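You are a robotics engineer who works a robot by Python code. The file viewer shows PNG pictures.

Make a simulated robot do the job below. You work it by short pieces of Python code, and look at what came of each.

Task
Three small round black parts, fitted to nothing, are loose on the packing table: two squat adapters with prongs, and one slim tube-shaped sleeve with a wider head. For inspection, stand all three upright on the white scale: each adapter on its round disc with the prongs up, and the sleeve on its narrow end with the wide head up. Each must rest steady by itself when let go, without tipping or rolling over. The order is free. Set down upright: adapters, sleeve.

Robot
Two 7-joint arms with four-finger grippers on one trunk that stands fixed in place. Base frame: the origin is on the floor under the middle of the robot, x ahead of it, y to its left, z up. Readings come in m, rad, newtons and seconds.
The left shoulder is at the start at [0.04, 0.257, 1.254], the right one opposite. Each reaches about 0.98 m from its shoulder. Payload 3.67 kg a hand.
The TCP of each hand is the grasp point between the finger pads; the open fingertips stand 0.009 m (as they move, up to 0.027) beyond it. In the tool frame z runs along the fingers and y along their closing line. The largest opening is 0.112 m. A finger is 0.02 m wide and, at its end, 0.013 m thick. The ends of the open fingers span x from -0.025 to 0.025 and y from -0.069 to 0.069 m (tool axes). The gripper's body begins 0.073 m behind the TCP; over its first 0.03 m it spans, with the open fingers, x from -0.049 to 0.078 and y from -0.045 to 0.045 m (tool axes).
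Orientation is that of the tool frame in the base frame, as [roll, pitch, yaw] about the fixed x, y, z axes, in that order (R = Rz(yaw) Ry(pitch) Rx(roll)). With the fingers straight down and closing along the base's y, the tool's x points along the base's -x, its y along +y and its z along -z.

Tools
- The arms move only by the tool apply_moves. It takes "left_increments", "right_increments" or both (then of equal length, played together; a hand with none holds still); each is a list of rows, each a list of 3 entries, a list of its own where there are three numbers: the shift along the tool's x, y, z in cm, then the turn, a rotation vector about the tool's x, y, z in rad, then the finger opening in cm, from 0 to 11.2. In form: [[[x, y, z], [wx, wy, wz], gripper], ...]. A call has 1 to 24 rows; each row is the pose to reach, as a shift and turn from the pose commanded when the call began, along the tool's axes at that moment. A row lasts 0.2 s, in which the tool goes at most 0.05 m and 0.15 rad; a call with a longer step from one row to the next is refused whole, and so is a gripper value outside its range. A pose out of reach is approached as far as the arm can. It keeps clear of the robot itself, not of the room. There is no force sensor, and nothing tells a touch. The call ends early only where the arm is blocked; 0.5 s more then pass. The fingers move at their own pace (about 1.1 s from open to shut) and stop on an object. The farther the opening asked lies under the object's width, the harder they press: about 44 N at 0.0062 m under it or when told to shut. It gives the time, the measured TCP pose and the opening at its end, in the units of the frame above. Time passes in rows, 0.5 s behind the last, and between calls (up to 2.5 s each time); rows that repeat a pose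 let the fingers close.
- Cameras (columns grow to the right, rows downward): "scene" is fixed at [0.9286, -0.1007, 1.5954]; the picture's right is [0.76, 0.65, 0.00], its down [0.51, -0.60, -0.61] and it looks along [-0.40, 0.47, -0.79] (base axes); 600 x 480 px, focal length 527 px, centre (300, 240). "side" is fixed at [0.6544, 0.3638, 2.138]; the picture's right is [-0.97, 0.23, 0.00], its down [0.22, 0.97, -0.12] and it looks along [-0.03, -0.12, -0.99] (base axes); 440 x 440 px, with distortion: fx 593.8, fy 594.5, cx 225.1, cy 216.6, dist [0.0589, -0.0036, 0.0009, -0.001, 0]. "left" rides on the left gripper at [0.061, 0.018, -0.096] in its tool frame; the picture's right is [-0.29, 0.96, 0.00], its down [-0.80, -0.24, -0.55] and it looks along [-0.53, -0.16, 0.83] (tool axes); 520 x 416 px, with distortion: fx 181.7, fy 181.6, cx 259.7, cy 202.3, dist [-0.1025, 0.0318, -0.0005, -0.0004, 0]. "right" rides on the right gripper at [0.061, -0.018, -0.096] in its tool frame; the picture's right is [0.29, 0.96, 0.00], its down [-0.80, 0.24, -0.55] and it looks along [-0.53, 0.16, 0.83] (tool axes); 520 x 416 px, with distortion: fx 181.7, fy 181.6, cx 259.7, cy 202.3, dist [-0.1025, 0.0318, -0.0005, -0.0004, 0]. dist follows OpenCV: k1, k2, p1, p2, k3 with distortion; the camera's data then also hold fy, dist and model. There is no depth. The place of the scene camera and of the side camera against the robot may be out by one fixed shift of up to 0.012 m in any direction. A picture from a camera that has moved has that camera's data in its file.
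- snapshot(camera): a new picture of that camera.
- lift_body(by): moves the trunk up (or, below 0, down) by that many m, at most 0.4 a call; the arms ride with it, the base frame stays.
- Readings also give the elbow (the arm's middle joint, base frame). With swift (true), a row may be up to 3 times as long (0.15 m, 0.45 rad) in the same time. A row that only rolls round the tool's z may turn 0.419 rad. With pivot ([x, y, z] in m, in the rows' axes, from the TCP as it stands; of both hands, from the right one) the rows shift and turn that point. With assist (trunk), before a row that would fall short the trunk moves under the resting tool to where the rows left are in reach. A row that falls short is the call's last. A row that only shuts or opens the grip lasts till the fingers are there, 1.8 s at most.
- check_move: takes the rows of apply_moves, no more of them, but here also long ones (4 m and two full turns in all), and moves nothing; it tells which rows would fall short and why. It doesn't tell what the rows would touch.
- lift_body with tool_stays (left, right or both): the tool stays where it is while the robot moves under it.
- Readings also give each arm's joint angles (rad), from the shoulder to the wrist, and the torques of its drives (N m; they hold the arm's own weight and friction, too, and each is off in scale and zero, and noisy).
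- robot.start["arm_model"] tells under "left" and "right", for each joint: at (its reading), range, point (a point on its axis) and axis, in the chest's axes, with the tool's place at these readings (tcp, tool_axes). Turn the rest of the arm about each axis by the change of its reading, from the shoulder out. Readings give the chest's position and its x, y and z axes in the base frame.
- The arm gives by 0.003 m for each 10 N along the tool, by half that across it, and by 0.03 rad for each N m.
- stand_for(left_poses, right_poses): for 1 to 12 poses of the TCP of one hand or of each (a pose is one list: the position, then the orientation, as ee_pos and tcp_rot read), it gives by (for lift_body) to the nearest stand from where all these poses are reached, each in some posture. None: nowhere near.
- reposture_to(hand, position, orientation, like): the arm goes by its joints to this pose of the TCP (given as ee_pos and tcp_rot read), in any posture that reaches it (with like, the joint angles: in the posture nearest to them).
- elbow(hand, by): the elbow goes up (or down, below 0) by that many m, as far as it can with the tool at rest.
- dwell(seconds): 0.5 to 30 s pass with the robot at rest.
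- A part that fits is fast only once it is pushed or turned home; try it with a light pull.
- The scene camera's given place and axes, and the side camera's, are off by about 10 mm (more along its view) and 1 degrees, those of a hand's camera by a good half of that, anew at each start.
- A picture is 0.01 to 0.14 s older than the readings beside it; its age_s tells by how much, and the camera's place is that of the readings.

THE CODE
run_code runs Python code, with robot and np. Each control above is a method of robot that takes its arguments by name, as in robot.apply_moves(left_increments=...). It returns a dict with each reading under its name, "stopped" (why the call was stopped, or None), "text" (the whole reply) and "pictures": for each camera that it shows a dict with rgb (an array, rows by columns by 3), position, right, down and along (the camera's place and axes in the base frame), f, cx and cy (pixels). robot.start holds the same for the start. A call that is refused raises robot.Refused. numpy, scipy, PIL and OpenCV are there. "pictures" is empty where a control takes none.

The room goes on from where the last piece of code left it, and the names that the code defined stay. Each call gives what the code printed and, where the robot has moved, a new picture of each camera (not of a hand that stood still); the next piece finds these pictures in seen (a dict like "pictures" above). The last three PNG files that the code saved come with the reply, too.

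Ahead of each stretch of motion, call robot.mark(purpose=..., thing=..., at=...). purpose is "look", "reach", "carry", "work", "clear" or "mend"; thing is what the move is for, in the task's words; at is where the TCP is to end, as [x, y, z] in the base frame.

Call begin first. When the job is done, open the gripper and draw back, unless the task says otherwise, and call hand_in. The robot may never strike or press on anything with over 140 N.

Request:
begin()

```text
The code runs in /workdir/runs/start0.
t: 0.0
left_ee_pos: [0.4533, 0.5385, 1.1098]
left_tcp_rot: [3.141, -0.001, -3.139]
left_finger_gap: 0.112
left_joint angles: [-0.003, 1.456, 0.272, 1.864, 1.534, -1.859, 0.272]
left_joint torques: [12.63, 20.07, 12.3, 0.87, 0.02, 0.07, -0.14]
left_elbow: [0.0734, 0.6107, 1.2228]
right_ee_pos: [0.5054, 0.0555, 1.1269]
right_tcp_rot: [-3.14, -0.002, -3.141]
right_finger_gap: 0.1119
right_joint angles: [1.546, 0.265, -1.316, 1.632, -1.583, 1.819, -1.78]
right_joint torques: [24.65, -0.38, 9.69, 1.13, -0.1, 0.43, 0.19]
right_elbow: [0.3884, -0.3192, 1.2551]
trunk travel left (down, up): [-0.375, 0.139]
chest position: [0.0039, 0.0046, 1.2535]
chest axes: [[1.0, 0.0002, -0.0042], [-0.0002, 1.0, -0.0023], [0.0042, 0.0023, 1.0]]
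at 0 s; pictures: scene, right, left, side
```

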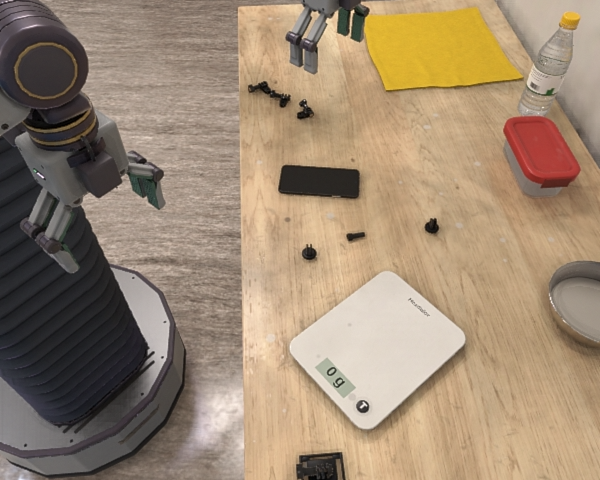

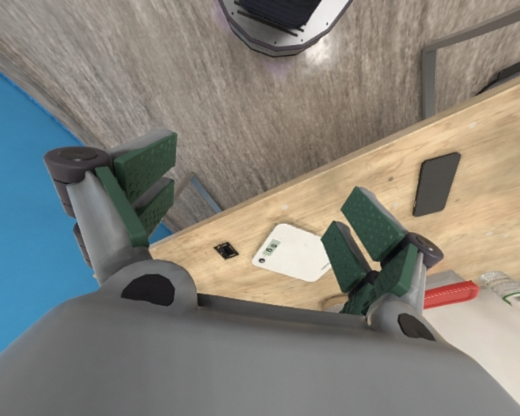

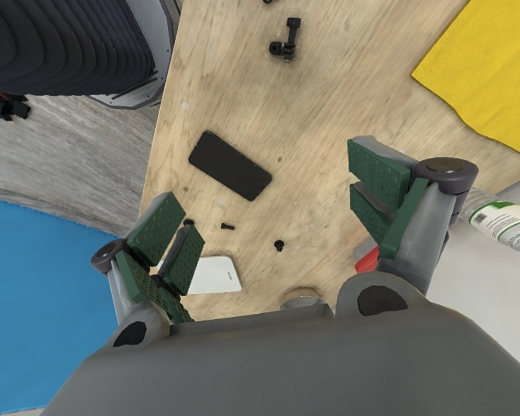

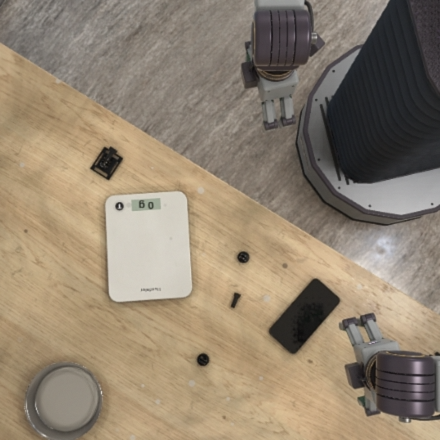

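```python
import numpy as np, cv2
from PIL import Image
print(robot.start.keys())
P=robot.start['pictures']
for k,v in P.items():
    print(k,{a:(b if a!='rgb' else b.shape) for a,b in v.items()})
print(robot.start['arm_model'])
def crop(pic,x0,y0,x1,y1,s,name):
    im=Image.fromarray(np.asarray(pic['rgb']).astype(np.uint8)).crop((x0,y0,x1,y1)).resize(((x1-x0)*s,(y1-y0)*s),Image.BICUBIC); im.save(name); return im
crop(P['scene'],280,195,460,285,6,'a.png')
crop(P['side'],180,230,280,380,7,'b.png')
crop(P['left'],170,200,300,270,8,'c.png')
```

```text
dict_keys(['stopped', 'text', 't', 'left_ee_pos', 'left_tcp_rot', 'left_finger_gap', 'left_joint angles', 'left_joint torques', 'left_elbow', 'right_ee_pos', 'right_tcp_rot', 'right_finger_gap', 'right_joint angles', 'right_joint torques', 'right_elbow', 'trunk travel left (down, up)', 'chest position', 'chest axes', 'pictures', 'arm_model'])
scene {'position': array([ 0.9286, -0.1007,  1.5954]), 'right': array([0.7581, 0.6521, 0.    ]), 'down': array([ 0.5142, -0.5979, -0.6149]), 'along': array([-0.401 ,  0.4662, -0.7886]), 'f': 526.8, 'cx': 300.0, 'cy': 240.0, 'age_s': 0.047, 'rgb': (480, 600, 3)}
right {'position': array([0.4432, 0.0376, 1.2237]), 'right': array([-2.874e-01,  9.578e-01, -3.000e-04]), 'down': array([0.7979, 0.2396, 0.5532]), 'along': array([ 0.5299,  0.1588, -0.833 ]), 'f': 181.7, 'cx': 259.7, 'cy': 202.3, 'fy': 181.6, 'dist': array([-0.1025,  0.0318, -0.0005, -0.0004,  0.    ]), 'model': 'radial', 'age_s': 0.042, 'rgb': (416, 520, 3)}
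left {'position': array([0.3927, 0.556 , 1.2059]), 'right': array([ 2.879e-01,  9.577e-01, -1.000e-04]), 'down': array([ 0.7975, -0.2396,  0.5537]), 'along': array([ 0.5303, -0.1595, -0.8327]), 'f': 181.7, 'cx': 259.7, 'cy': 202.3, 'fy': 181.6, 'dist': array([-0.1025,  0.0318, -0.0005, -0.0004,  0.    ]), 'model': 'radial', 'age_s': 0.045, 'rgb': (416, 520, 3)}
side {'position': array([0.6544, 0.3638, 2.138 ]), 'right': array([-0.9741,  0.2262,  0.    ]), 'down': array([ 0.2246,  0.9672, -0.1185]), 'along': array([-0.0268, -0.1155, -0.9929]), 'f': 593.8, 'cx': 225.1, 'cy': 216.6, 'fy': 594.5, 'dist': array([ 0.0589, -0.0036,  0.0009, -0.001 ,  0.    ]), 'model': 'radial', 'age_s': 0.057, 'rgb': (440, 440, 3)}
{'left': {'at': [-0.00314, 1.45578, 0.27262, 1.86419, 1.53345, -1.8586, 0.27245], 'range': [[-1.15192, 2.96706], [-0.40143, 2.56563], [-2.56563, 2.56563], [0.03491, 2.51327], [-2.86234, 2.86234], [-2.00713, 2.00713], [-3.00197, 3.00197]], 'point': [[0.0348, 0.1782, 0.0015], [0.0348, 0.2537, 0.0017], [0.0348, 0.3584, -0.0102], [0.066, 0.6039, -0.0292], [0.1928, 0.6019, 0.0069], [0.4432, 0.5317, 0.0856], [0.4436, 0.5319, 0.0306]], 'axis': [[0.0, -1.0, -0.0023], [1.0, 0.0, 0.001], [-0.0001, -0.9937, 0.1125], [0.2703, -0.1083, -0.9567], [-0.9216, 0.2584, -0.2896], [-0.2683, -0.9633, -0.0057], [-0.0073, -0.0039, 1.0]], 'slides': [False, False, False, False, False, False, False], 'tcp': [0.4448, 0.5326, -0.1359], 'tool_axes': [[-1.0, -0.0008, -0.0073], [-0.0009, 1.0, 0.0039], [0.0073, 0.0039, -1.0]]}, 'right': {'at': [1.54566, 0.26581, -1.31615, 1.63206, -1.58319, 1.81793, -1.78041], 'range': [[-1.15192, 2.96706], [-0.40143, 2.56563], [-2.56563, 2.56563], [0.03491, 2.51327], [-2.86234, 2.86234], [-2.00713, 2.00713], [-3.00197, 3.00197]], 'point': [[0.0348, -0.184, 0.0006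], [0.0348, -0.2594, 0.0005], [0.1365, -0.2871, -0.0017], [0.3823, -0.3215, 0.0012], [0.4394, -0.207, 0.0329], [0.4937, 0.0504, 0.1007], [0.4941, 0.0506, 0.0457]], 'axis': [[0.0, -1.0, -0.0023], [-0.021, 0.0023, -0.9998], [0.9647, -0.2626, -0.0209], [-0.0458, -0.2453, 0.9684], [0.1998, 0.9475, 0.2495], [-0.9781, 0.2079, -0.0064], [0.0073, 0.0036, -1.0]], 'slides': [False, False, False, False, False, False, False], 'tcp': [0.4954, 0.0512, -0.1208], 'tool_axes': [[-1.0, -0.0002, -0.0073], [-0.0002, 1.0, 0.0036], [0.0073, 0.0036, -1.0]]}}
at 0 s; pictures: a.png, b.png, c.png
```

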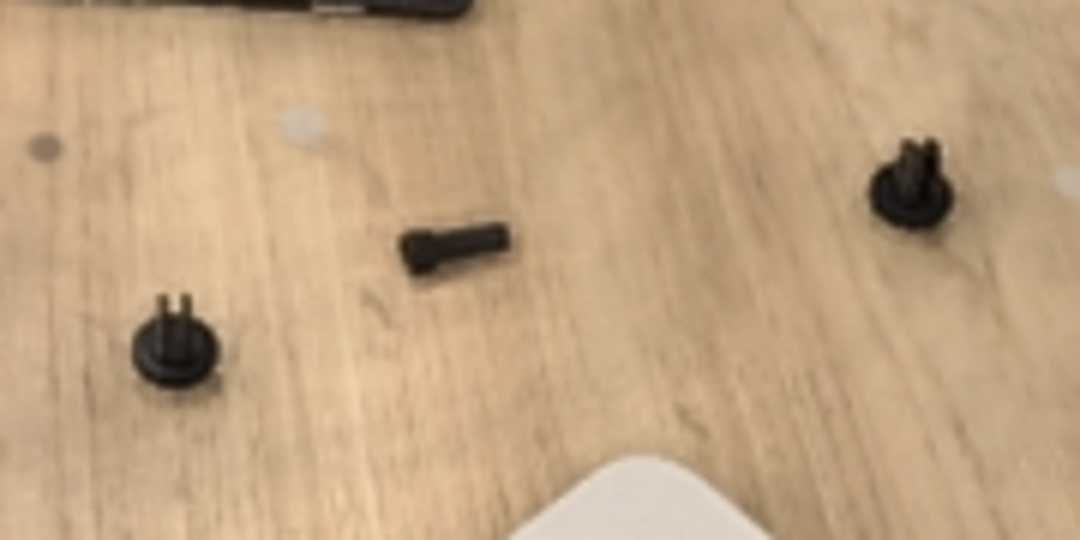

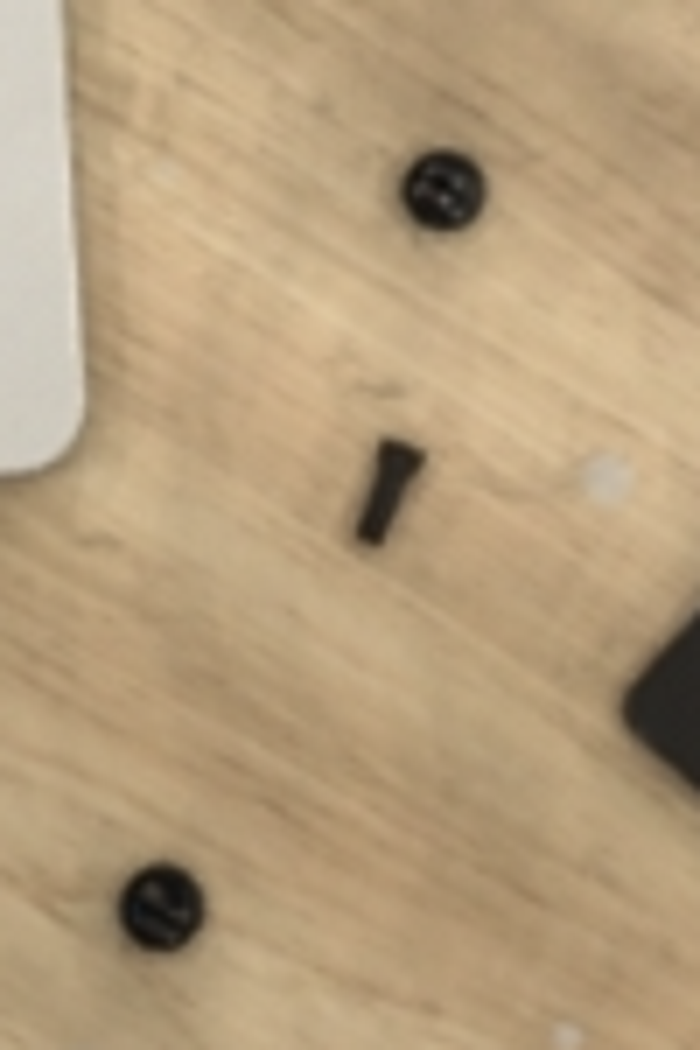

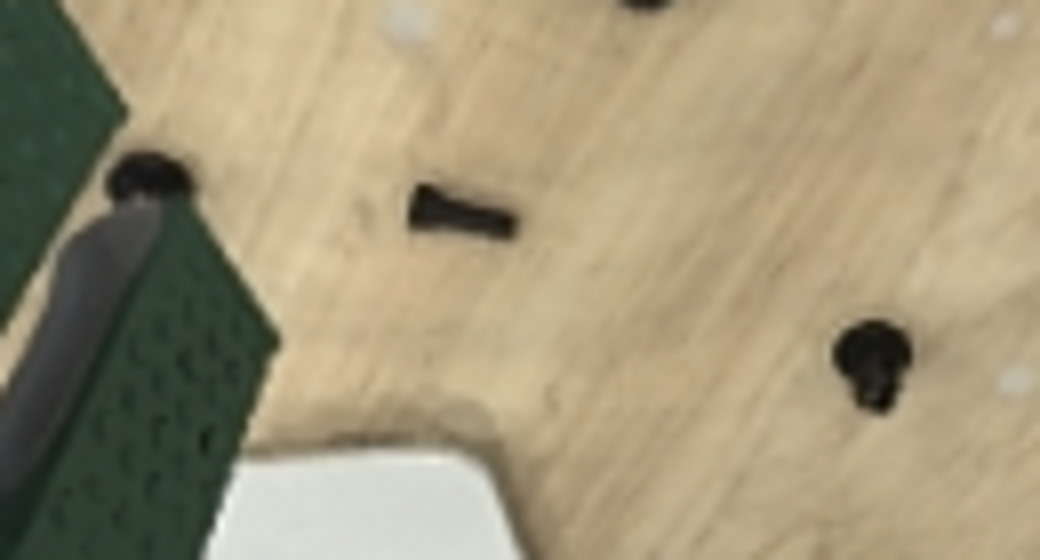

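```python
from scipy.spatial.transform import Rotation as Rot
from scipy.optimize import least_squares
def K(c): return np.array([[c['f'],0,c['cx']],[0,c.get('fy',c['f']),c['cy']],[0,0,1.]])
def Rc(c):
    M=np.array([c['right'],c['down'],c['along']],float); U,_,V=np.linalg.svd(M); return U@V
def ray(c,uv):
    d=c.get('dist',None)
    p=cv2.undistortPointsIter(np.array([[uv]],float),K(c),None if d is None else np.array(d,float),None,None,(3,100,1e-9))[0,0]
    v=Rc(c).T@np.array([p[0],p[1],1]); return np.array(c['position'],float),v/np.linalg.norm(v)
def proj(c,X):
    X=np.atleast_2d(X).astype(float); Y=(X-c['position'])@Rc(c).T
    d=c.get('dist',None)
    return cv2.projectPoints(Y,np.zeros(3),np.zeros(3),K(c),None if d is None else np.array(d,float))[0][:,0]
def onz(c,uv,z):
    o,v=ray(c,uv); return o+v*(z-o[2])/v[2]
def tri(obs):
    A=np.zeros((3,3));b=np.zeros(3)
    for c,uv in obs:
        o,v=ray(c,uv); M=np.eye(3)-np.outer(v,v); A+=M;b+=M@o
    X=np.linalg.solve(A,b); return X,[np.round(proj(c,X)[0]-uv,1) for c,uv in obs]
np.set_printoptions(precision=4,suppress=True,linewidth=160)
sc=lambda x,y:(280+x/6-.5,195+y/6-.5)
sd=lambda x,y:(180+x/7-.5,230+y/7-.5)
lf=lambda x,y:(170+x/8-.5,200+y/8-.5)
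pts={'A1':dict(scene=sc(176,352),side=sd(443,190),left=lf(150,180)),
'A2':dict(scene=sc(912,194),side=sd(162,907),left=lf(873,353)),
'head':dict(scene=sc(404,252),side=sd(405,443),left=lf(413,207)),
'tip':dict(scene=sc(510,236),side=sd(368,545),left=lf(517,226)),
'spot':dict(scene=sc(302,126),side=sd(608,482),left=lf(407,20)),
'spot2':dict(scene=sc(1072,182),side=sd(568,1036),left=lf(1016,381)),}
for n,o in pts.items():
    print(n,tri([(P[k],v) for k,v in o.items()]))
    print('   ',tri([(P[k],o[k]) for k in ('scene','side')])[0],tri([(P[k],o[k]) for k in ('scene','left')])[0],tri([(P[k],o[k]) for k in ('left','side')])[0])
crop(P['scene'],270,150,490,480,3,'a.png')
crop(P['side'],80,130,360,380,4,'b.png')
crop(P['right'],200,130,480,300,4,'c.png')
```

```text
A1 (array([0.6014, 0.3114, 0.8817]), [array([3.4, 1.2]), array([1.2, 0.9]), array([-2.7, -0.4])])
    [0.601  0.3076 0.8881] [0.5997 0.3134 0.8817] [0.6053 0.311  0.8767]
A2 (array([0.7281, 0.4975, 0.8835]), [array([ 4.7, -0. ]), array([2.3, 0.7]), array([-2.8, -0.6])])
    [0.7273 0.4924 0.8865] [0.7248 0.4995 0.8839] [0.7336 0.4995 0.8806]
head (array([0.6296, 0.3825, 0.8837]), [array([4.5, 0.6]), array([1.3, 0.9]), array([-3.4, -0.8])])
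    [0.6283 0.3777 0.888 ] [0.6277 0.3845 0.8838] [0.6342 0.3836 0.8801]
tip (array([0.6473, 0.4089, 0.8813]), [array([4.1, 0.3]), array([1.2, 0.8]), array([-2.9, -0.8])])
    [0.646  0.4047 0.8842] [0.6455 0.4106 0.8814] [0.6514 0.4103 0.8789]
spot (array([0.5731, 0.4058, 0.8762]), [array([4. , 0.3]), array([0.9, 0.2]), array([-2.8, -1. ])])
    [0.5715 0.4027 0.8779] [0.5718 0.4066 0.8764] [0.5766 0.4075 0.8741]
spot2 (array([0.6981, 0.5447, 0.9002]), [array([-20.5, -27.8]), array([-36.4,   3.2]), array([ -3.6, -11.6])])
    [0.6776 0.5888 0.7924] [0.7563 0.5398 0.8785] [0.6279 0.5447 0.9974]
at 0 s; pictures: a.png, b.png, c.png
```

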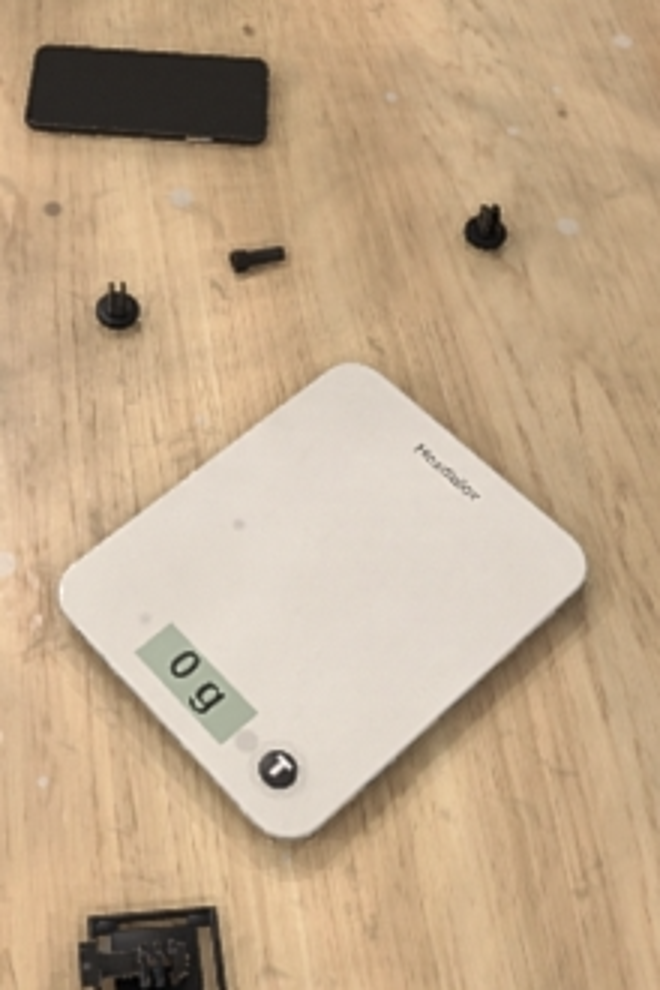

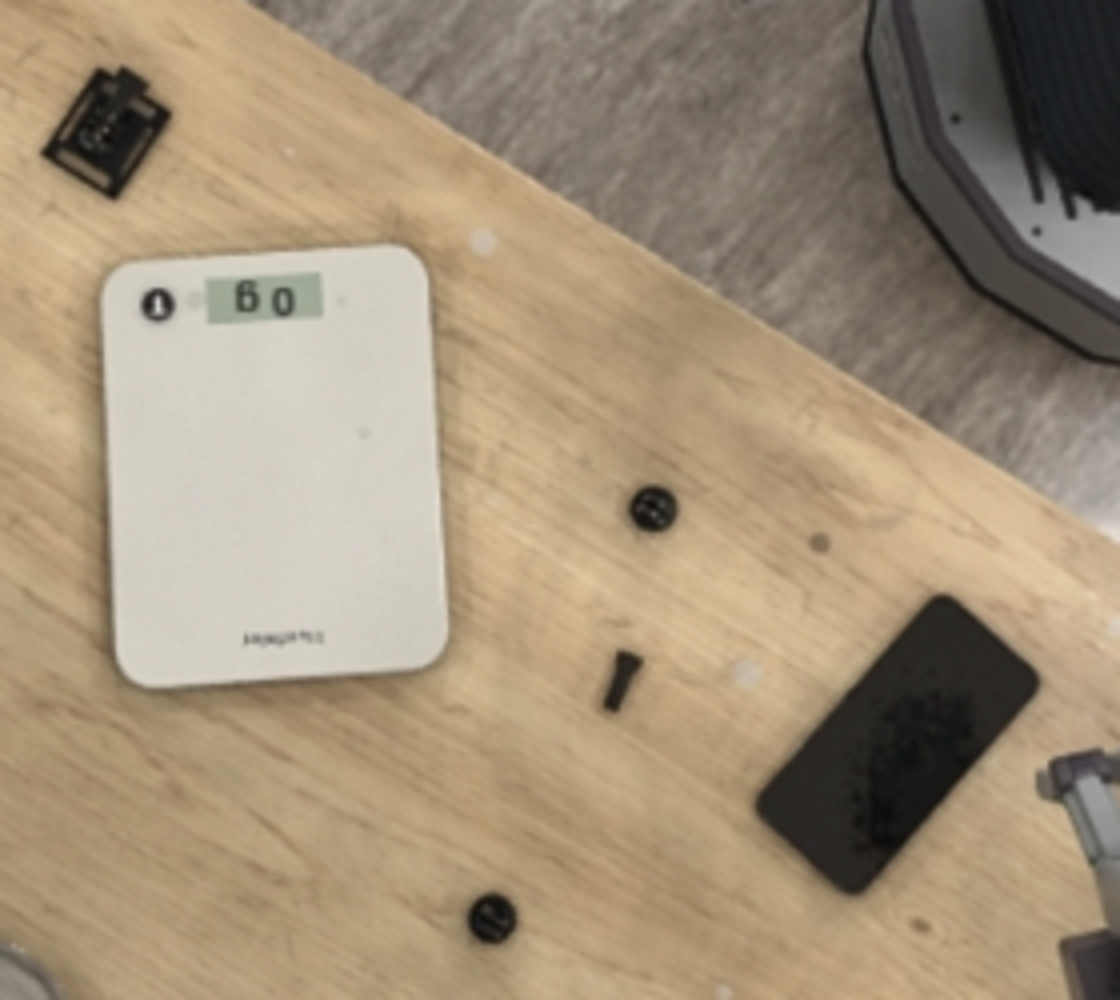

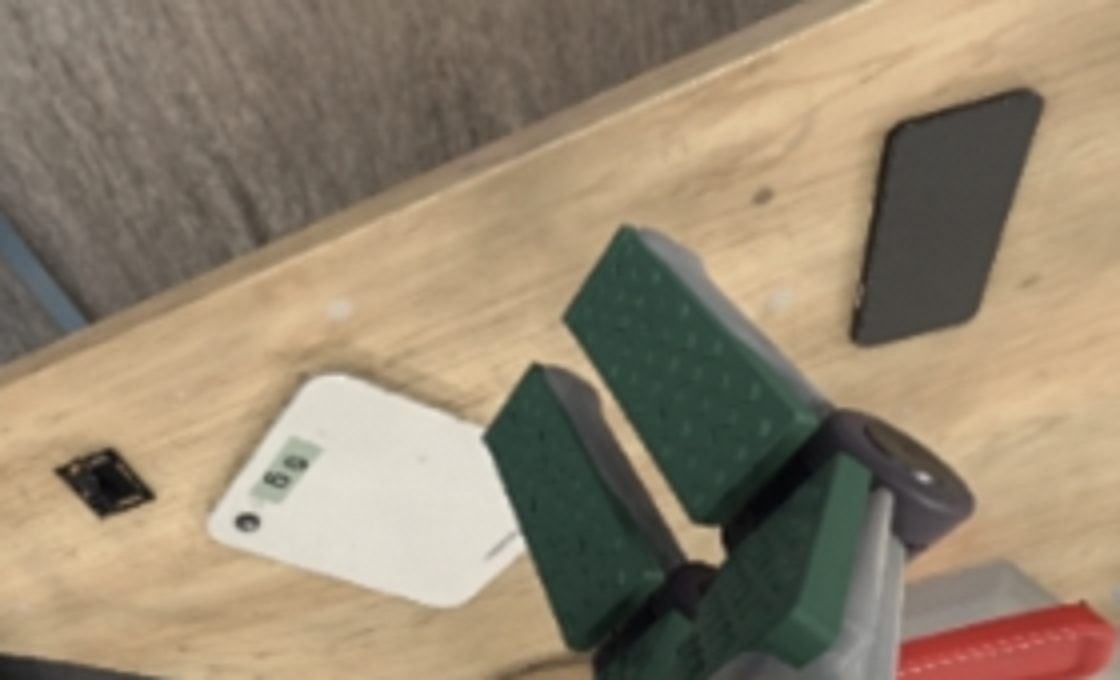

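```python
from PIL import ImageDraw
def pose(r,h): return np.array(r[h+'_ee_pos'],float),Rot.from_euler('xyz',r[h+'_tcp_rot']).as_matrix()
def view(pic,box,s,name,pts=None,gamma=1.0,grid=0):
    x0,y0,x1,y1=box
    a=(255*(np.asarray(pic['rgb'])/255.)**gamma).astype(np.uint8)
    im=Image.fromarray(a).crop(box).resize(((x1-x0)*s,(y1-y0)*s),Image.BICUBIC); d=ImageDraw.Draw(im)
    if grid:
        for x in range((x0//grid+1)*grid,x1,grid): d.line([((x+.5-x0)*s,0),((x+.5-x0)*s,8)],fill='cyan'); d.text(((x+.5-x0)*s+2,8),str(x),fill='cyan')
        for y in range((y0//grid+1)*grid,y1,grid): d.line([(0,(y+.5-y0)*s),(8,(y+.5-y0)*s)],fill='cyan'); d.text((10,(y+.5-y0)*s-4),str(y),fill='cyan')
    if pts is not None:
        for u,v in pts:
            X,Y=(u+.5-x0)*s,(v+.5-y0)*s; d.ellipse([X-2,Y-2,X+2,Y+2],fill='red')
    if name: im.save(name)
    return im
p,R=pose(robot.start,'left')
cor=np.array([[x,y,.009] for x in(-.025,-.005,.005,.025) for y in(-.056,.056)])
uv=proj(P['left'],p+cor@R.T);print(np.c_[cor,uv])
view(P['left'],(80,170,230,340),6,'a.png',uv,.7)
view(P['left'],(330,120,490,290),6,'b.png',uv,.7)
view(P['scene'],(0,90,190,290),5,'c.png',None,.7)
print((P['left']['position']-p)@R, Rc(P['left'])@R)
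```

```text
[[ -0.025   -0.056    0.009  203.1706 236.6285]
 [ -0.025    0.056    0.009  345.9541 203.2673]
 [ -0.005   -0.056    0.009  191.0455 218.0427]
 [ -0.005    0.056    0.009  344.8821 179.0256]
 [  0.005   -0.056    0.009  184.344  207.6197]
 [  0.005    0.056    0.009  344.1439 165.2353]
 [  0.025   -0.056    0.009  169.5181 184.1839]
 [  0.025    0.056    0.009  342.1269 133.7361]]
[ 0.0607  0.0177 -0.096 ] [[-0.2903  0.9569  0.0004]
 [-0.7963 -0.2414 -0.5547]
 [-0.5307 -0.1614  0.8321]]
at 0 s; pictures: a.png, b.png, c.png
```

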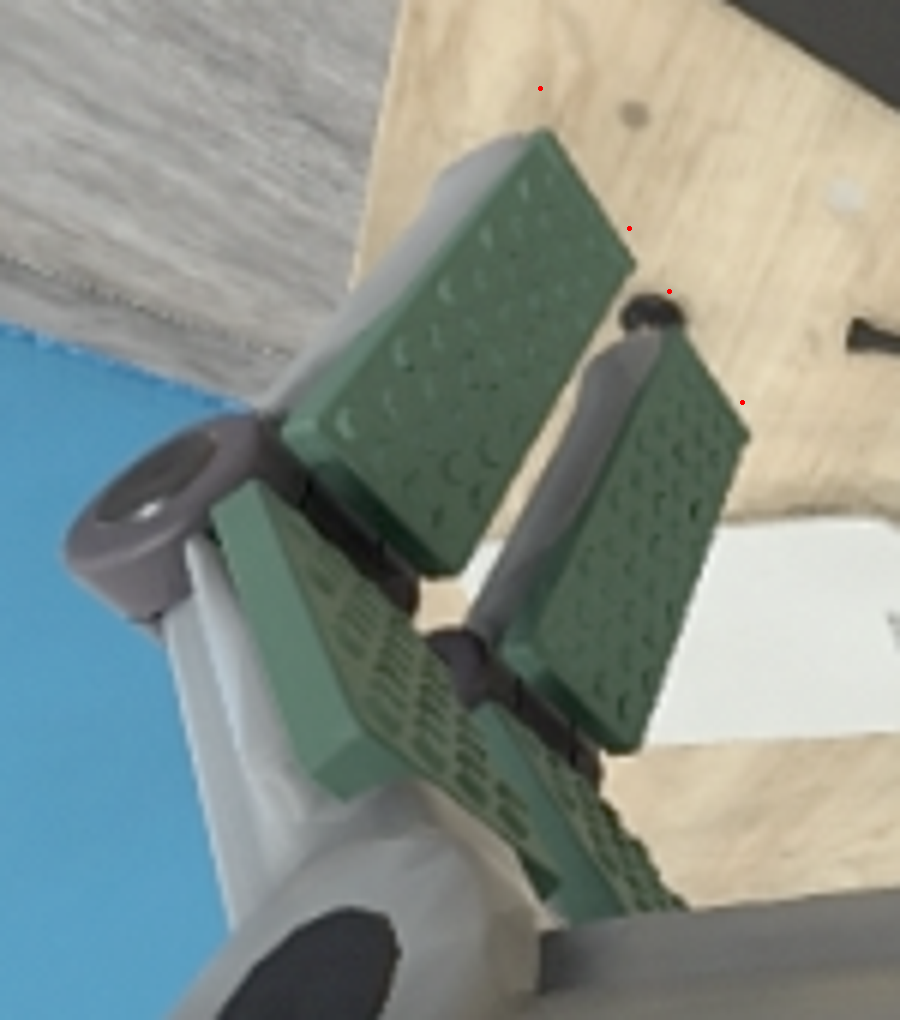

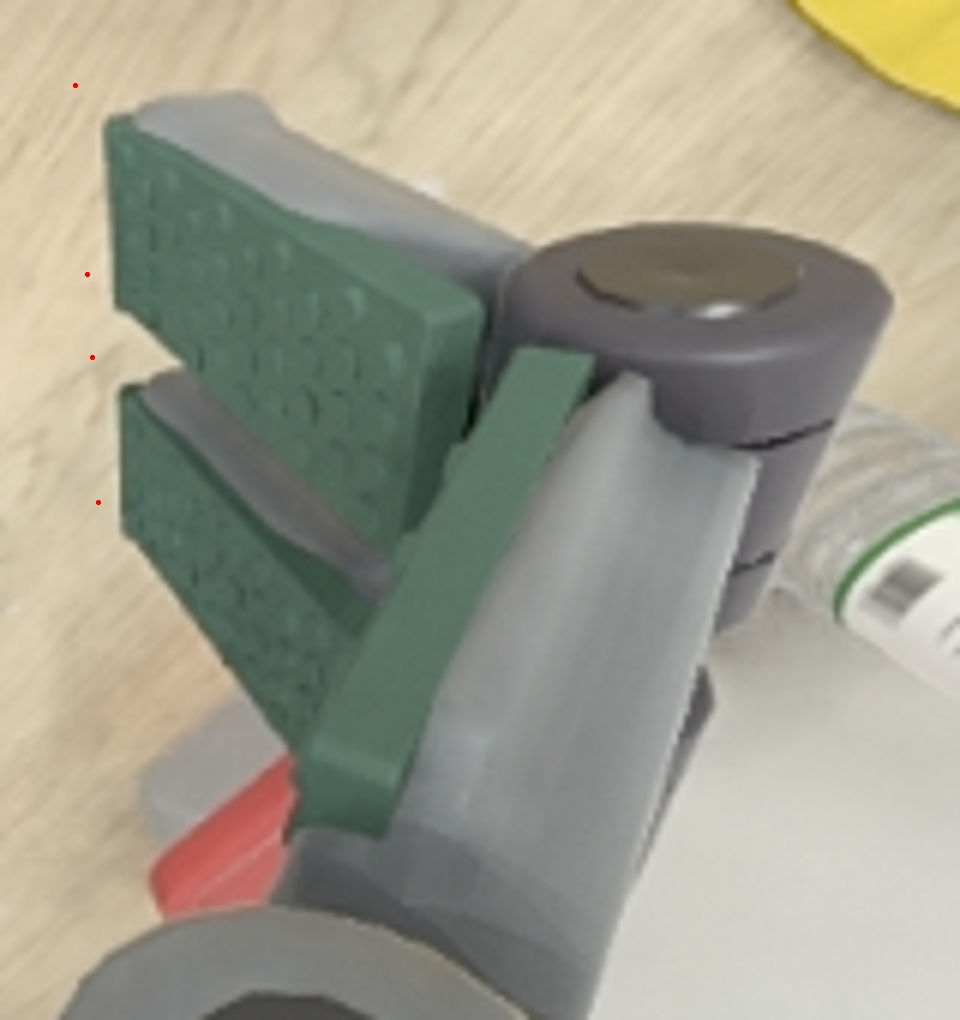

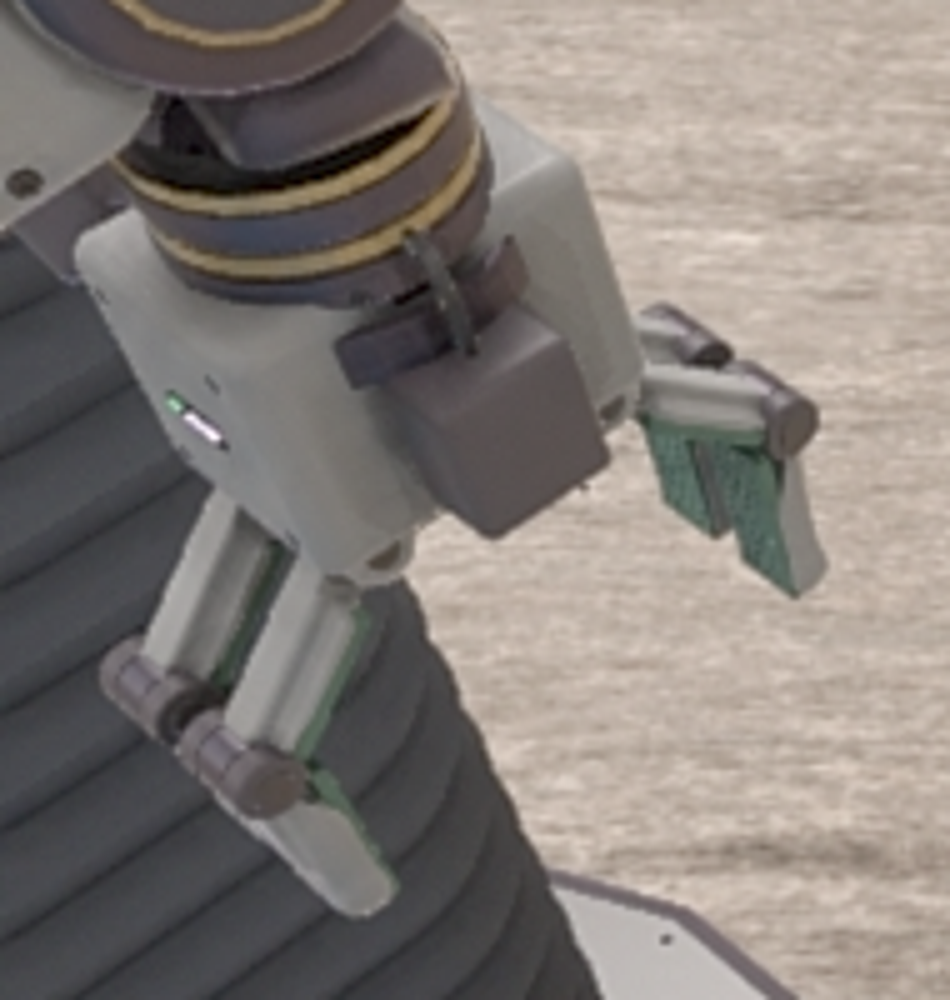

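```python
sc3=lambda x,y:(270+x/3-.5,150+y/3-.5)
sd4=lambda x,y:(80+x/4-.5,130+y/4-.5)
rt4=lambda x,y:(200+x/4-.5,130+y/4-.5)
pts2={'T':dict(scene=sc3(278,769),side=sd4(157,304),right=rt4(247,522)),
'dot':dict(scene=sc3(238,524),side=sd4(364,434),right=rt4(422,459)),
'logo':dict(scene=sc3(447,472),side=sd4(284,638)),
'wspot':dict(scene=sc3(4,562),side=sd4(483,242),right=rt4(340,309)),
'dspot':dict(scene=sc3(52,209),side=sd4(820,543),right=rt4(763,196),left=(80+635/6-.5,170+113/6-.5)),
'spot':dict(scene=sc3(180,197),side=sd4(746,673),right=rt4(781,299),left=lf(407,20)),
}
for n,o in pts2.items():
    print(n,tri([(P[k],v) for k,v in o.items()]), tri([(P[k],o[k]) for k in ('scene','side')])[0])
for uv in [(100,262),(425,240),(452,668),(117,692)]: print(onz(P['side'],sd4(*uv),.90))
view(P['scene'],(295,238,325,268),24,'a.png',None,.5)
view(P['scene'],(417,211,447,241),24,'b.png',None,.5)
a=view(P['side'],(233,247,253,267),24,None,None,.5);b=view(P['side'],(193,349,213,369),24,None,None,.5);c=view(P['side'],(225,290,245,310),24,None,None,.5)
Image.fromarray(np.hstack([a,b,c])).save('c.png')
```

```text
T (array([0.8266, 0.1508, 0.9061]), [array([2.9, 0.1]), array([3. , 0.9]), array([-2.2,  0.5])]) [0.8279 0.1472 0.9142]
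dot (array([0.737 , 0.2394, 0.9047]), [array([ 2.8, -1.2]), array([ 2.4, -0. ]), array([-2.2,  0.1])]) [0.7386 0.2365 0.9058]
logo (array([0.8006, 0.3297, 0.9042]), [array([2.9, 0.5]), array([ 1.7, -1.3])]) [0.8006 0.3297 0.9042]
wspot (array([0.6555, 0.1536, 0.8872]), [array([ 1.6, -1. ]), array([2. , 0.9]), array([-2.7,  0.4])]) [0.6579 0.1504 0.8912]
dspot (array([0.5197, 0.3496, 0.881 ]), [array([ 4. , -1.8]), array([1.3, 1.2]), array([-3., -1.]), array([-3.1, -0. ])]) [0.519  0.3446 0.8795]
spot (array([0.5724, 0.4066, 0.8817]), [array([ 4.5, -1.8]), array([1.9, 1.1]), array([-2.5, -1. ]), array([-3.1,  0.1])]) [0.572  0.4012 0.8805]
[0.8576 0.1179 0.9   ]
[0.6888 0.145  0.9   ]
[0.724  0.3661 0.9   ]
[0.8941 0.3387 0.9   ]
at 0 s; pictures: a.png, b.png, c.png
```

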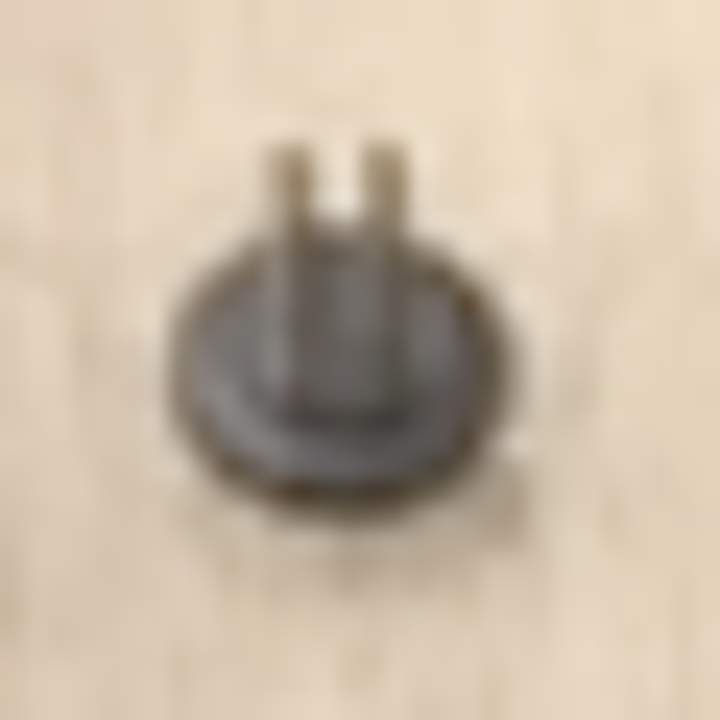

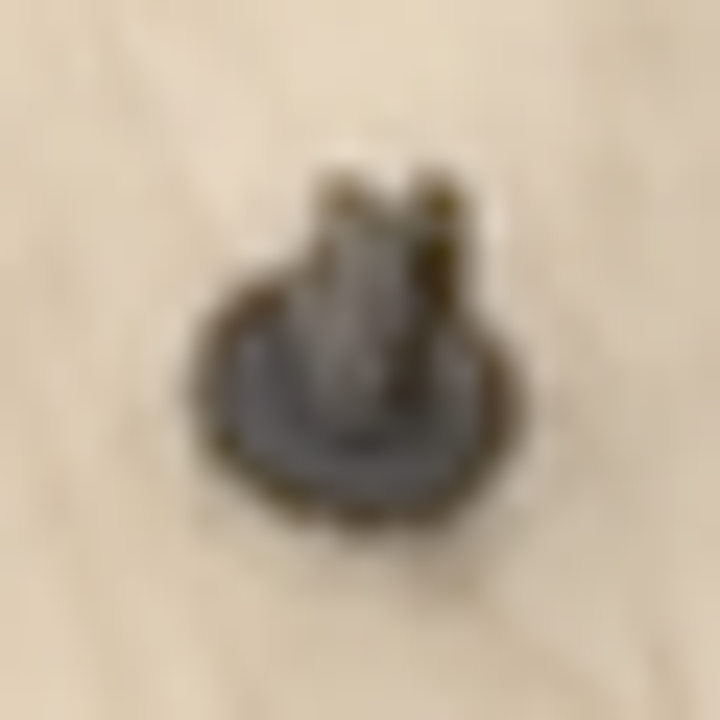

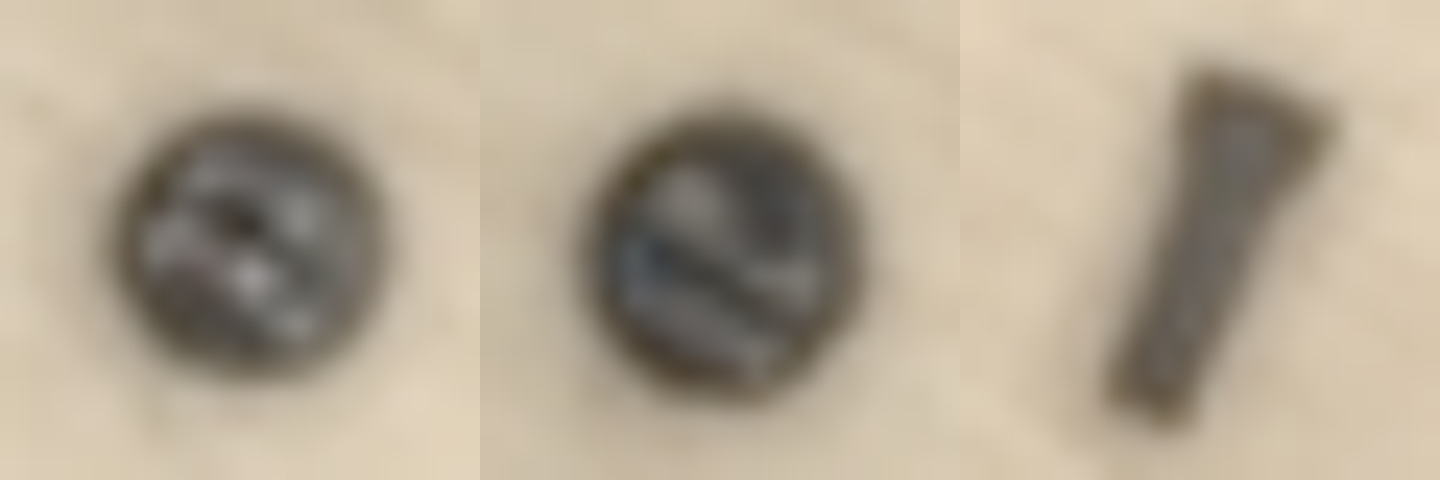

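```python
from scipy.spatial.transform import Slerp
R0=np.diag([-1.,1,-1])
def Rz(d): return Rot.from_euler('z',d,degrees=True).as_matrix()
def Ry(d): return Rot.from_euler('y',d,degrees=True).as_matrix()
def ori(yaw,pitch=0,roll=0): # pitch>0: fingers point forward (along yaw); roll about tool z
    return Rz(yaw)@Ry(-pitch)@R0@Rz(roll)
AM=robot.start['arm_model']['left']
def fk(q,chest=None,full=False):
    T=np.eye(4);ps=[]
    for i in range(7):
        a=np.array(AM['axis'][i]);a=a/np.linalg.norm(a);pt=np.array(AM['point'][i])
        ps.append(T[:3,:3]@pt+T[:3,3])
        M=np.eye(4);M[:3,:3]=Rot.from_rotvec(a*(q[i]-AM['at'][i])).as_matrix();M[:3,3]=pt-M[:3,:3]@pt;T=T@M
    C=np.array(robot.start['chest axes']).T;c=np.array(robot.start['chest position'] if chest is None else chest)
    p=c+C@(T[:3,:3]@np.array(AM['tcp'])+T[:3,3]);R=C@T[:3,:3]@np.array(AM['tool_axes']).T
    return (p,R,[c+C@x for x in ps]) if full else (p,R)
lo,hi=np.array(AM['range']).T
def ik(p,R,q0,chest=None,w=.002):
    def f(q):
        a,b=fk(q,chest);return np.r_[a-p,.2*Rot.from_matrix(b@R.T).as_rotvec(),w*(q-q0)]
    s=least_squares(f,np.clip(q0,lo+.03,hi-.03),bounds=(lo+.02,hi-.02));return s.x,np.linalg.norm(s.fun[:6])
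q0=np.array(robot.start['left_joint angles']);print(fk(q0))
cmd={'p':pose(robot.start,'left')[0],'R':pose(robot.start,'left')[1],'g':11.2}
def row(p,R,g,c=None):
    c=c or cmd
    return [list(map(float,100*c['R'].T@(np.array(p)-c['p']))),list(map(float,Rot.from_matrix(c['R'].T@R).as_rotvec())),float(g)]
def chk(lst):
    r=robot.check_move(left_increments=[row(p,R,4) for p,R in lst]);print(r['text'])
seq=[((.61,.30,1.0),ori(-52)),((.61,.30,.918),ori(-52)),((.7,.25,.99),ori(-52)),((.80,.21,.94),ori(-52)),((.78,.35,1.0),ori(-45)),((.74,.487,.918),ori(-42)),((.78,.4,1.0),ori(-42)),((.83,.28,.94),ori(-42))]
chk(seq)
q=q0
for p,R in seq:
    q,e=ik(np.array(p),R,q);print(p,q,round(e,4))
```

```text
(array([0.4479, 0.537 , 1.1144]), array([[-1.    , -0.0006,  0.0021],
       [-0.0005,  1.    ,  0.0014],
       [-0.0021,  0.0014, -1.    ]]))
left hand would fall short: row 4, 5, 8 (row 4: the arm is stretched; short by 0.011 m and 0.0 rad; no clear posture reaches the last pose from here; it does with the tool turned by [0.035, -0.524, 0.0] rad about the base axes; with assist the robot looks for a place from which the rows are in reach)
(0.61, 0.3, 1.0) [ 0.8407  0.6683 -0.6016  1.5874  0.9748 -1.9702 -0.3918] 0.0
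(0.61, 0.3, 0.918) [ 0.7385  0.6674 -0.642   1.5437  0.9185 -1.8227 -0.4206] 0.0
(0.7, 0.25, 0.99) [ 1.0495  0.4274 -0.7162  1.1679  0.863  -1.8747 -0.49  ] 0.0
(0.8, 0.21, 0.94) [ 1.3821  0.0047 -0.8016  0.1774  0.784  -1.47   -0.7849] 0.0099
(0.78, 0.35, 1.0) [ 1.5057  0.1435 -0.7877  0.0549  0.7953 -1.5566 -0.8901] 0.0032
(0.74, 0.487, 0.918) [ 1.3868  0.3315 -0.7635  0.0549  0.8178 -1.4491 -1.0293] 0.004
(0.78, 0.4, 1.0) [ 1.4615  0.252  -0.7801  0.1684  0.8013 -1.5777 -0.8653] 0.0011
(0.83, 0.28, 0.94) [ 1.3852  0.0936 -0.8081  0.1727  0.8031 -1.3972 -0.7009] 0.0293
at 0 s; pictures: scene, side
```

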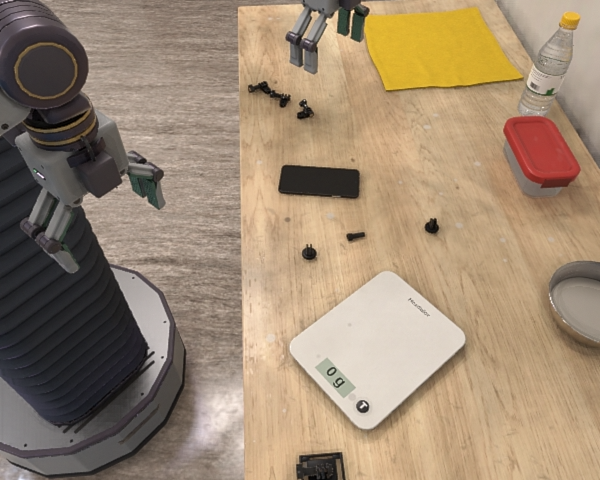

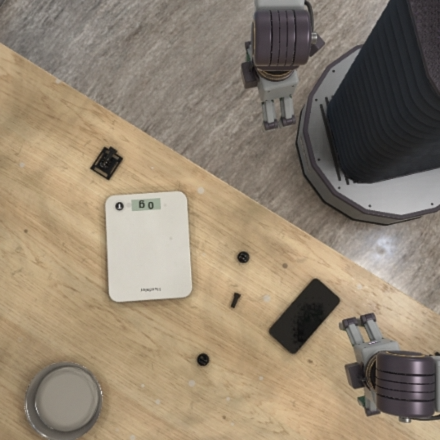

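```python
a=view(P['side'],(230,0,340,140),7,'a.png',None,.7,10)
b=view(P['side'],(330,300,440,440),7,'b.png',None,.7,10)
pr,Rr=pose(robot.start,'right')
s5=lambda x,y:(x/5-.5,90+y/5-.5)
# box corners seen by the scene camera: rays in the right tool frame
for n,uv in dict(topA=(460,448),topB=(553,338),botA=(492,537),botB=(608,457),tipR=(795,598),tipL=(395,895)).items():
    o,v=ray(P['scene'],s5(*uv)); o=Rr.T@(o-pr);v=Rr.T@v
    print(n,[o+v*(y-o[1])/v[1] for y in ((-.02,-.015) if n[-1]=='A' else (.015,.02) if n[-1]=='B' else (.056,) if n[-1]=='R' else (-.056,))])
```

```text
topA [array([-0.0487, -0.02  , -0.1155]), array([-0.0351, -0.015 , -0.1026])]
topB [array([-0.025,  0.015, -0.104]), array([-0.0135,  0.02  , -0.0934])]
botA [array([-0.0452, -0.02  , -0.0885]), array([-0.0315, -0.015 , -0.0747])]
botB [array([-0.0295,  0.015 , -0.0732]), array([-0.0181,  0.02  , -0.0617])]
tipR [array([-0.0103,  0.056 ,  0.021 ])]
tipL [array([ 0.0107, -0.056 ,  0.047 ])]
at 0 s; pictures: a.png, b.png
```

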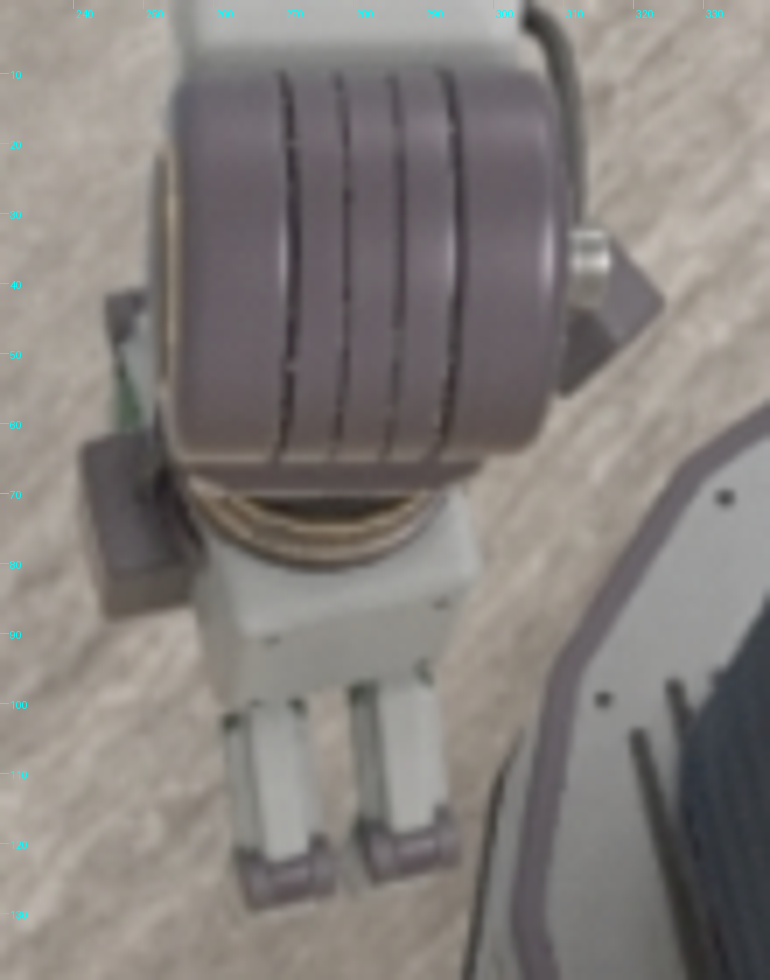

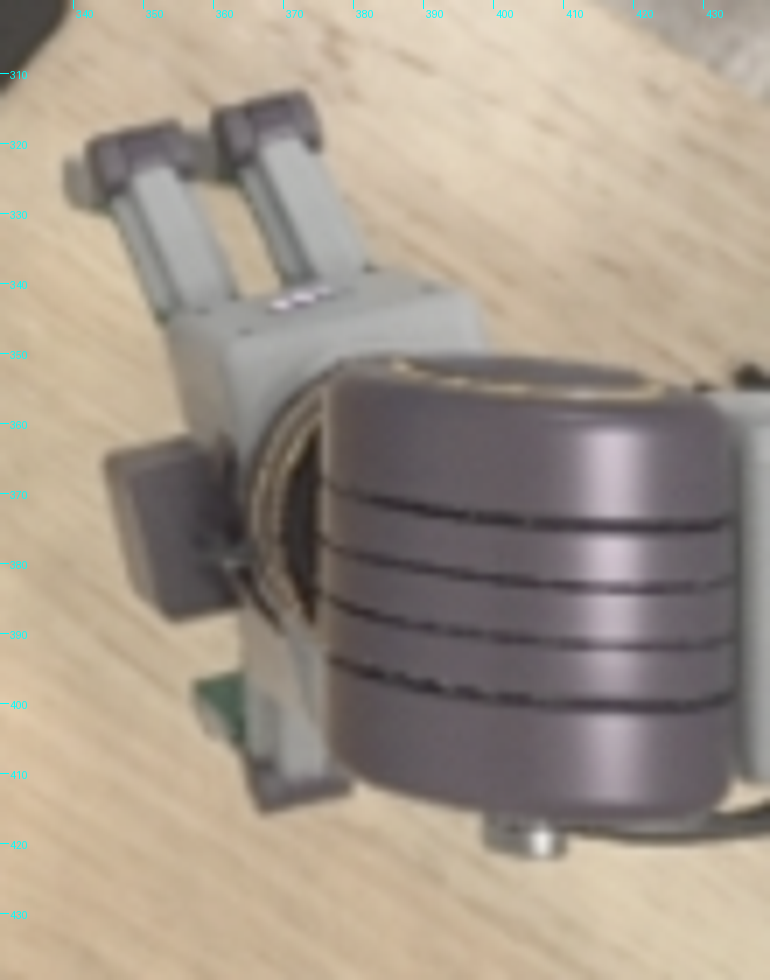

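```python
def track(q,poses,n=8,show=True,chest=None):
    p0,Ra=fk(q,chest)
    for p,R in poses:
        sl=Slerp([0,1],Rot.from_matrix([Ra,R]));em=0;mg=9
        for t in np.linspace(0,1,n+1)[1:]:
            q,e=ik(p0+(np.array(p)-p0)*t,sl(t).as_matrix(),q,chest);em=max(em,e);mg=min(mg,np.min(np.minimum(q-lo,hi-q)))
        if show: print(np.array(p),np.round(q,2),'err',round(em,4),'margin',round(mg,2),'elbow',np.round(fk(q,chest,True)[2][3],2))
        p0,Ra=np.array(p),R
    return q
q=track(q0,[((.59,.32,1.0),ori(-52,25)),((.60,.31,.925),ori(-52,25)),((.78,.21,.95),ori(-30,25)),((.728,.4975,.925),ori(-42,25)),((.81,.29,.95),ori(-20,25))])
print('opt1');q1=track(q,[((.62,.37,.905),ori(56,0))])
for psi in (-60,-45,-30,-10):
    print(psi);track(q1,[((.64,.37,1.0),ori(70,0)),((.74,.32,.95),ori(psi,85,180))])
print('opt2a');q2=track(q,[((.68,.33,1.0),ori(20,40,-90)),((.62,.37,.91),ori(56,65,180))])
track(q2,[((.68,.33,1.0),ori(20,40,-90)),((.74,.32,.96),ori(-20,20,0))])
q2=track(q,[((.68,.33,1.0),ori(20,40,90)),((.62,.37,.91),ori(56,65,180))])
```

```text
[0.59 0.32 1.  ] [-0.88  2.07  0.59  1.82  2.03 -0.77 -0.49] err 0.0 margin 0.27 elbow [0.2  0.56 1.35]
[0.6   0.31  0.925] [-1.07  2.16  0.61  1.74  2.03 -0.61 -0.52] err 0.0 margin 0.08 elbow [0.24 0.54 1.33]
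[0.78 0.21 0.95] [-1.13  2.55  0.65  1.45  2.04 -0.45  0.05] err 0.0569 margin 0.02 elbow [0.32 0.44 1.36]
[0.728  0.4975 0.925 ] [-1.13  2.41  0.31  1.12  2.84 -0.66 -1.11] err 0.0427 margin 0.02 elbow [0.29 0.49 1.34]
[0.81 0.29 0.95] [-1.13  2.55  0.57  1.33  2.14 -0.45  0.06] err 0.0553 margin 0.02 elbow [0.32 0.44 1.36]
opt1
[0.62  0.37  0.905] [-1.07  2.52  0.41  1.45  2.23 -0.87  1.32] err 0.0 margin 0.02 elbow [0.31 0.45 1.37]
-60
[0.64 0.37 1.  ] [-0.93  2.54  0.41  1.42  2.31 -1.03  1.51] err 0.0 margin 0.02 elbow [0.29 0.45 1.41]
[0.74 0.32 0.95] [-1.13  2.09  0.69  1.62  2.84 -0.3   1.81] err 0.1392 margin 0.02 elbow [0.22 0.55 1.31]
-45
[0.64 0.37 1.  ] [-0.93  2.54  0.41  1.42  2.31 -1.03  1.51] err 0.0 margin 0.02 elbow [0.29 0.45 1.41]
[0.74 0.32 0.95] [-1.13  2.12  0.65  1.69  2.84 -0.02  1.97] err 0.1195 margin 0.02 elbow [0.23 0.55 1.32]
-30
[0.64 0.37 1.  ] [-0.93  2.54  0.41  1.42  2.31 -1.03  1.51] err 0.0 margin 0.02 elbow [0.29 0.45 1.41]
[0.74 0.32 0.95] [-1.13  2.46  0.24  1.66  2.17  0.8   2.98] err 0.0534 margin 0.02 elbow [0.3  0.47 1.34]
-10
[0.64 0.37 1.  ] [-0.93  2.54  0.41  1.42  2.31 -1.03  1.51] err 0.0 margin 0.02 elbow [0.29 0.45 1.41]
[0.74 0.32 0.95] [-1.13  2.55  0.22  1.7   2.52  0.91  2.93] err 0.0313 margin 0.02 elbow [0.32 0.45 1.35]
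opt2a
[0.68 0.33 1.  ] [-1.13  2.24  0.84  1.79  1.07 -0.94  2.98] err 0.0152 margin 0.02 elbow [0.26 0.52 1.34]
[0.62 0.37 0.91] [-1.13  2.12  0.29  2.07  2.84  1.18  2.69] err 0.1489 margin 0.02 elbow [0.23 0.55 1.31]
[0.68 0.33 1.  ] [-0.75  2.55  0.07  1.82  2.84  0.13  1.55] err 0.0844 margin 0.02 elbow [0.26 0.45 1.45]
[0.74 0.32 0.96] [-1.13  2.55  0.58  1.3   2.2  -0.67 -0.01] err 0.071 margin 0.02 elbow [0.32 0.44 1.36]
[0.68 0.33 1.  ] [-0.86  2.54  0.4   1.81  1.1  -0.69  0.2 ] err 0.0 margin 0.02 elbow [0.28 0.45 1.42]
[0.62 0.37 0.91] [-1.13  2.55  0.47  1.9   0.75 -1.32 -0.62] err 0.0434 margin 0.02 elbow [0.32 0.44 1.36]
at 0 s; pictures: none, as the robot has not moved
```

```python
pre=[((.59,.32,1.0),ori(-52,25)),((.60,.31,.925),ori(-52,25)),((.78,.21,.95),ori(-30,25)),((.728,.4975,.925),ori(-42,25)),((.80,.29,.95),ori(-20,25))]
chk(pre)
for psi in (-75,-60,-45,-30,-10):
    print(psi);chk(pre+[((.62,.37,.905),ori(56,0)),((.64,.37,1.0),ori(70,0)),((.74,.32,.97),ori(psi,85,180)),((.74,.32,.945),ori(psi,85,180))])
print('2a')
chk(pre+[((.68,.33,1.0),ori(20,40,-90)),((.62,.37,.91),ori(56,65,180)),((.68,.33,1.0),ori(20,40,-90)),((.74,.32,.96),ori(-20,20,0))])
chk(pre+[((.68,.33,1.0),ori(20,40,90)),((.62,.37,.91),ori(56,65,180)),((.68,.33,1.0),ori(20,40,90)),((.74,.32,.96),ori(-20,20,0))])
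r=robot.check_move(left_increments=[row(*pre[0],4)]);print({k:v for k,v in r.items() if k!='pictures'})
```

```text
every row is in reach
-75
every row is in reach
-60
every row is in reach
-45
every row is in reach
-30
every row is in reach
-10
every row is in reach
2a
every row is in reach
every row is in reach
{'stopped': None, 'text': 'every row is in reach', 'every row is in reach': ''}
at 0 s; pictures: scene, side
```

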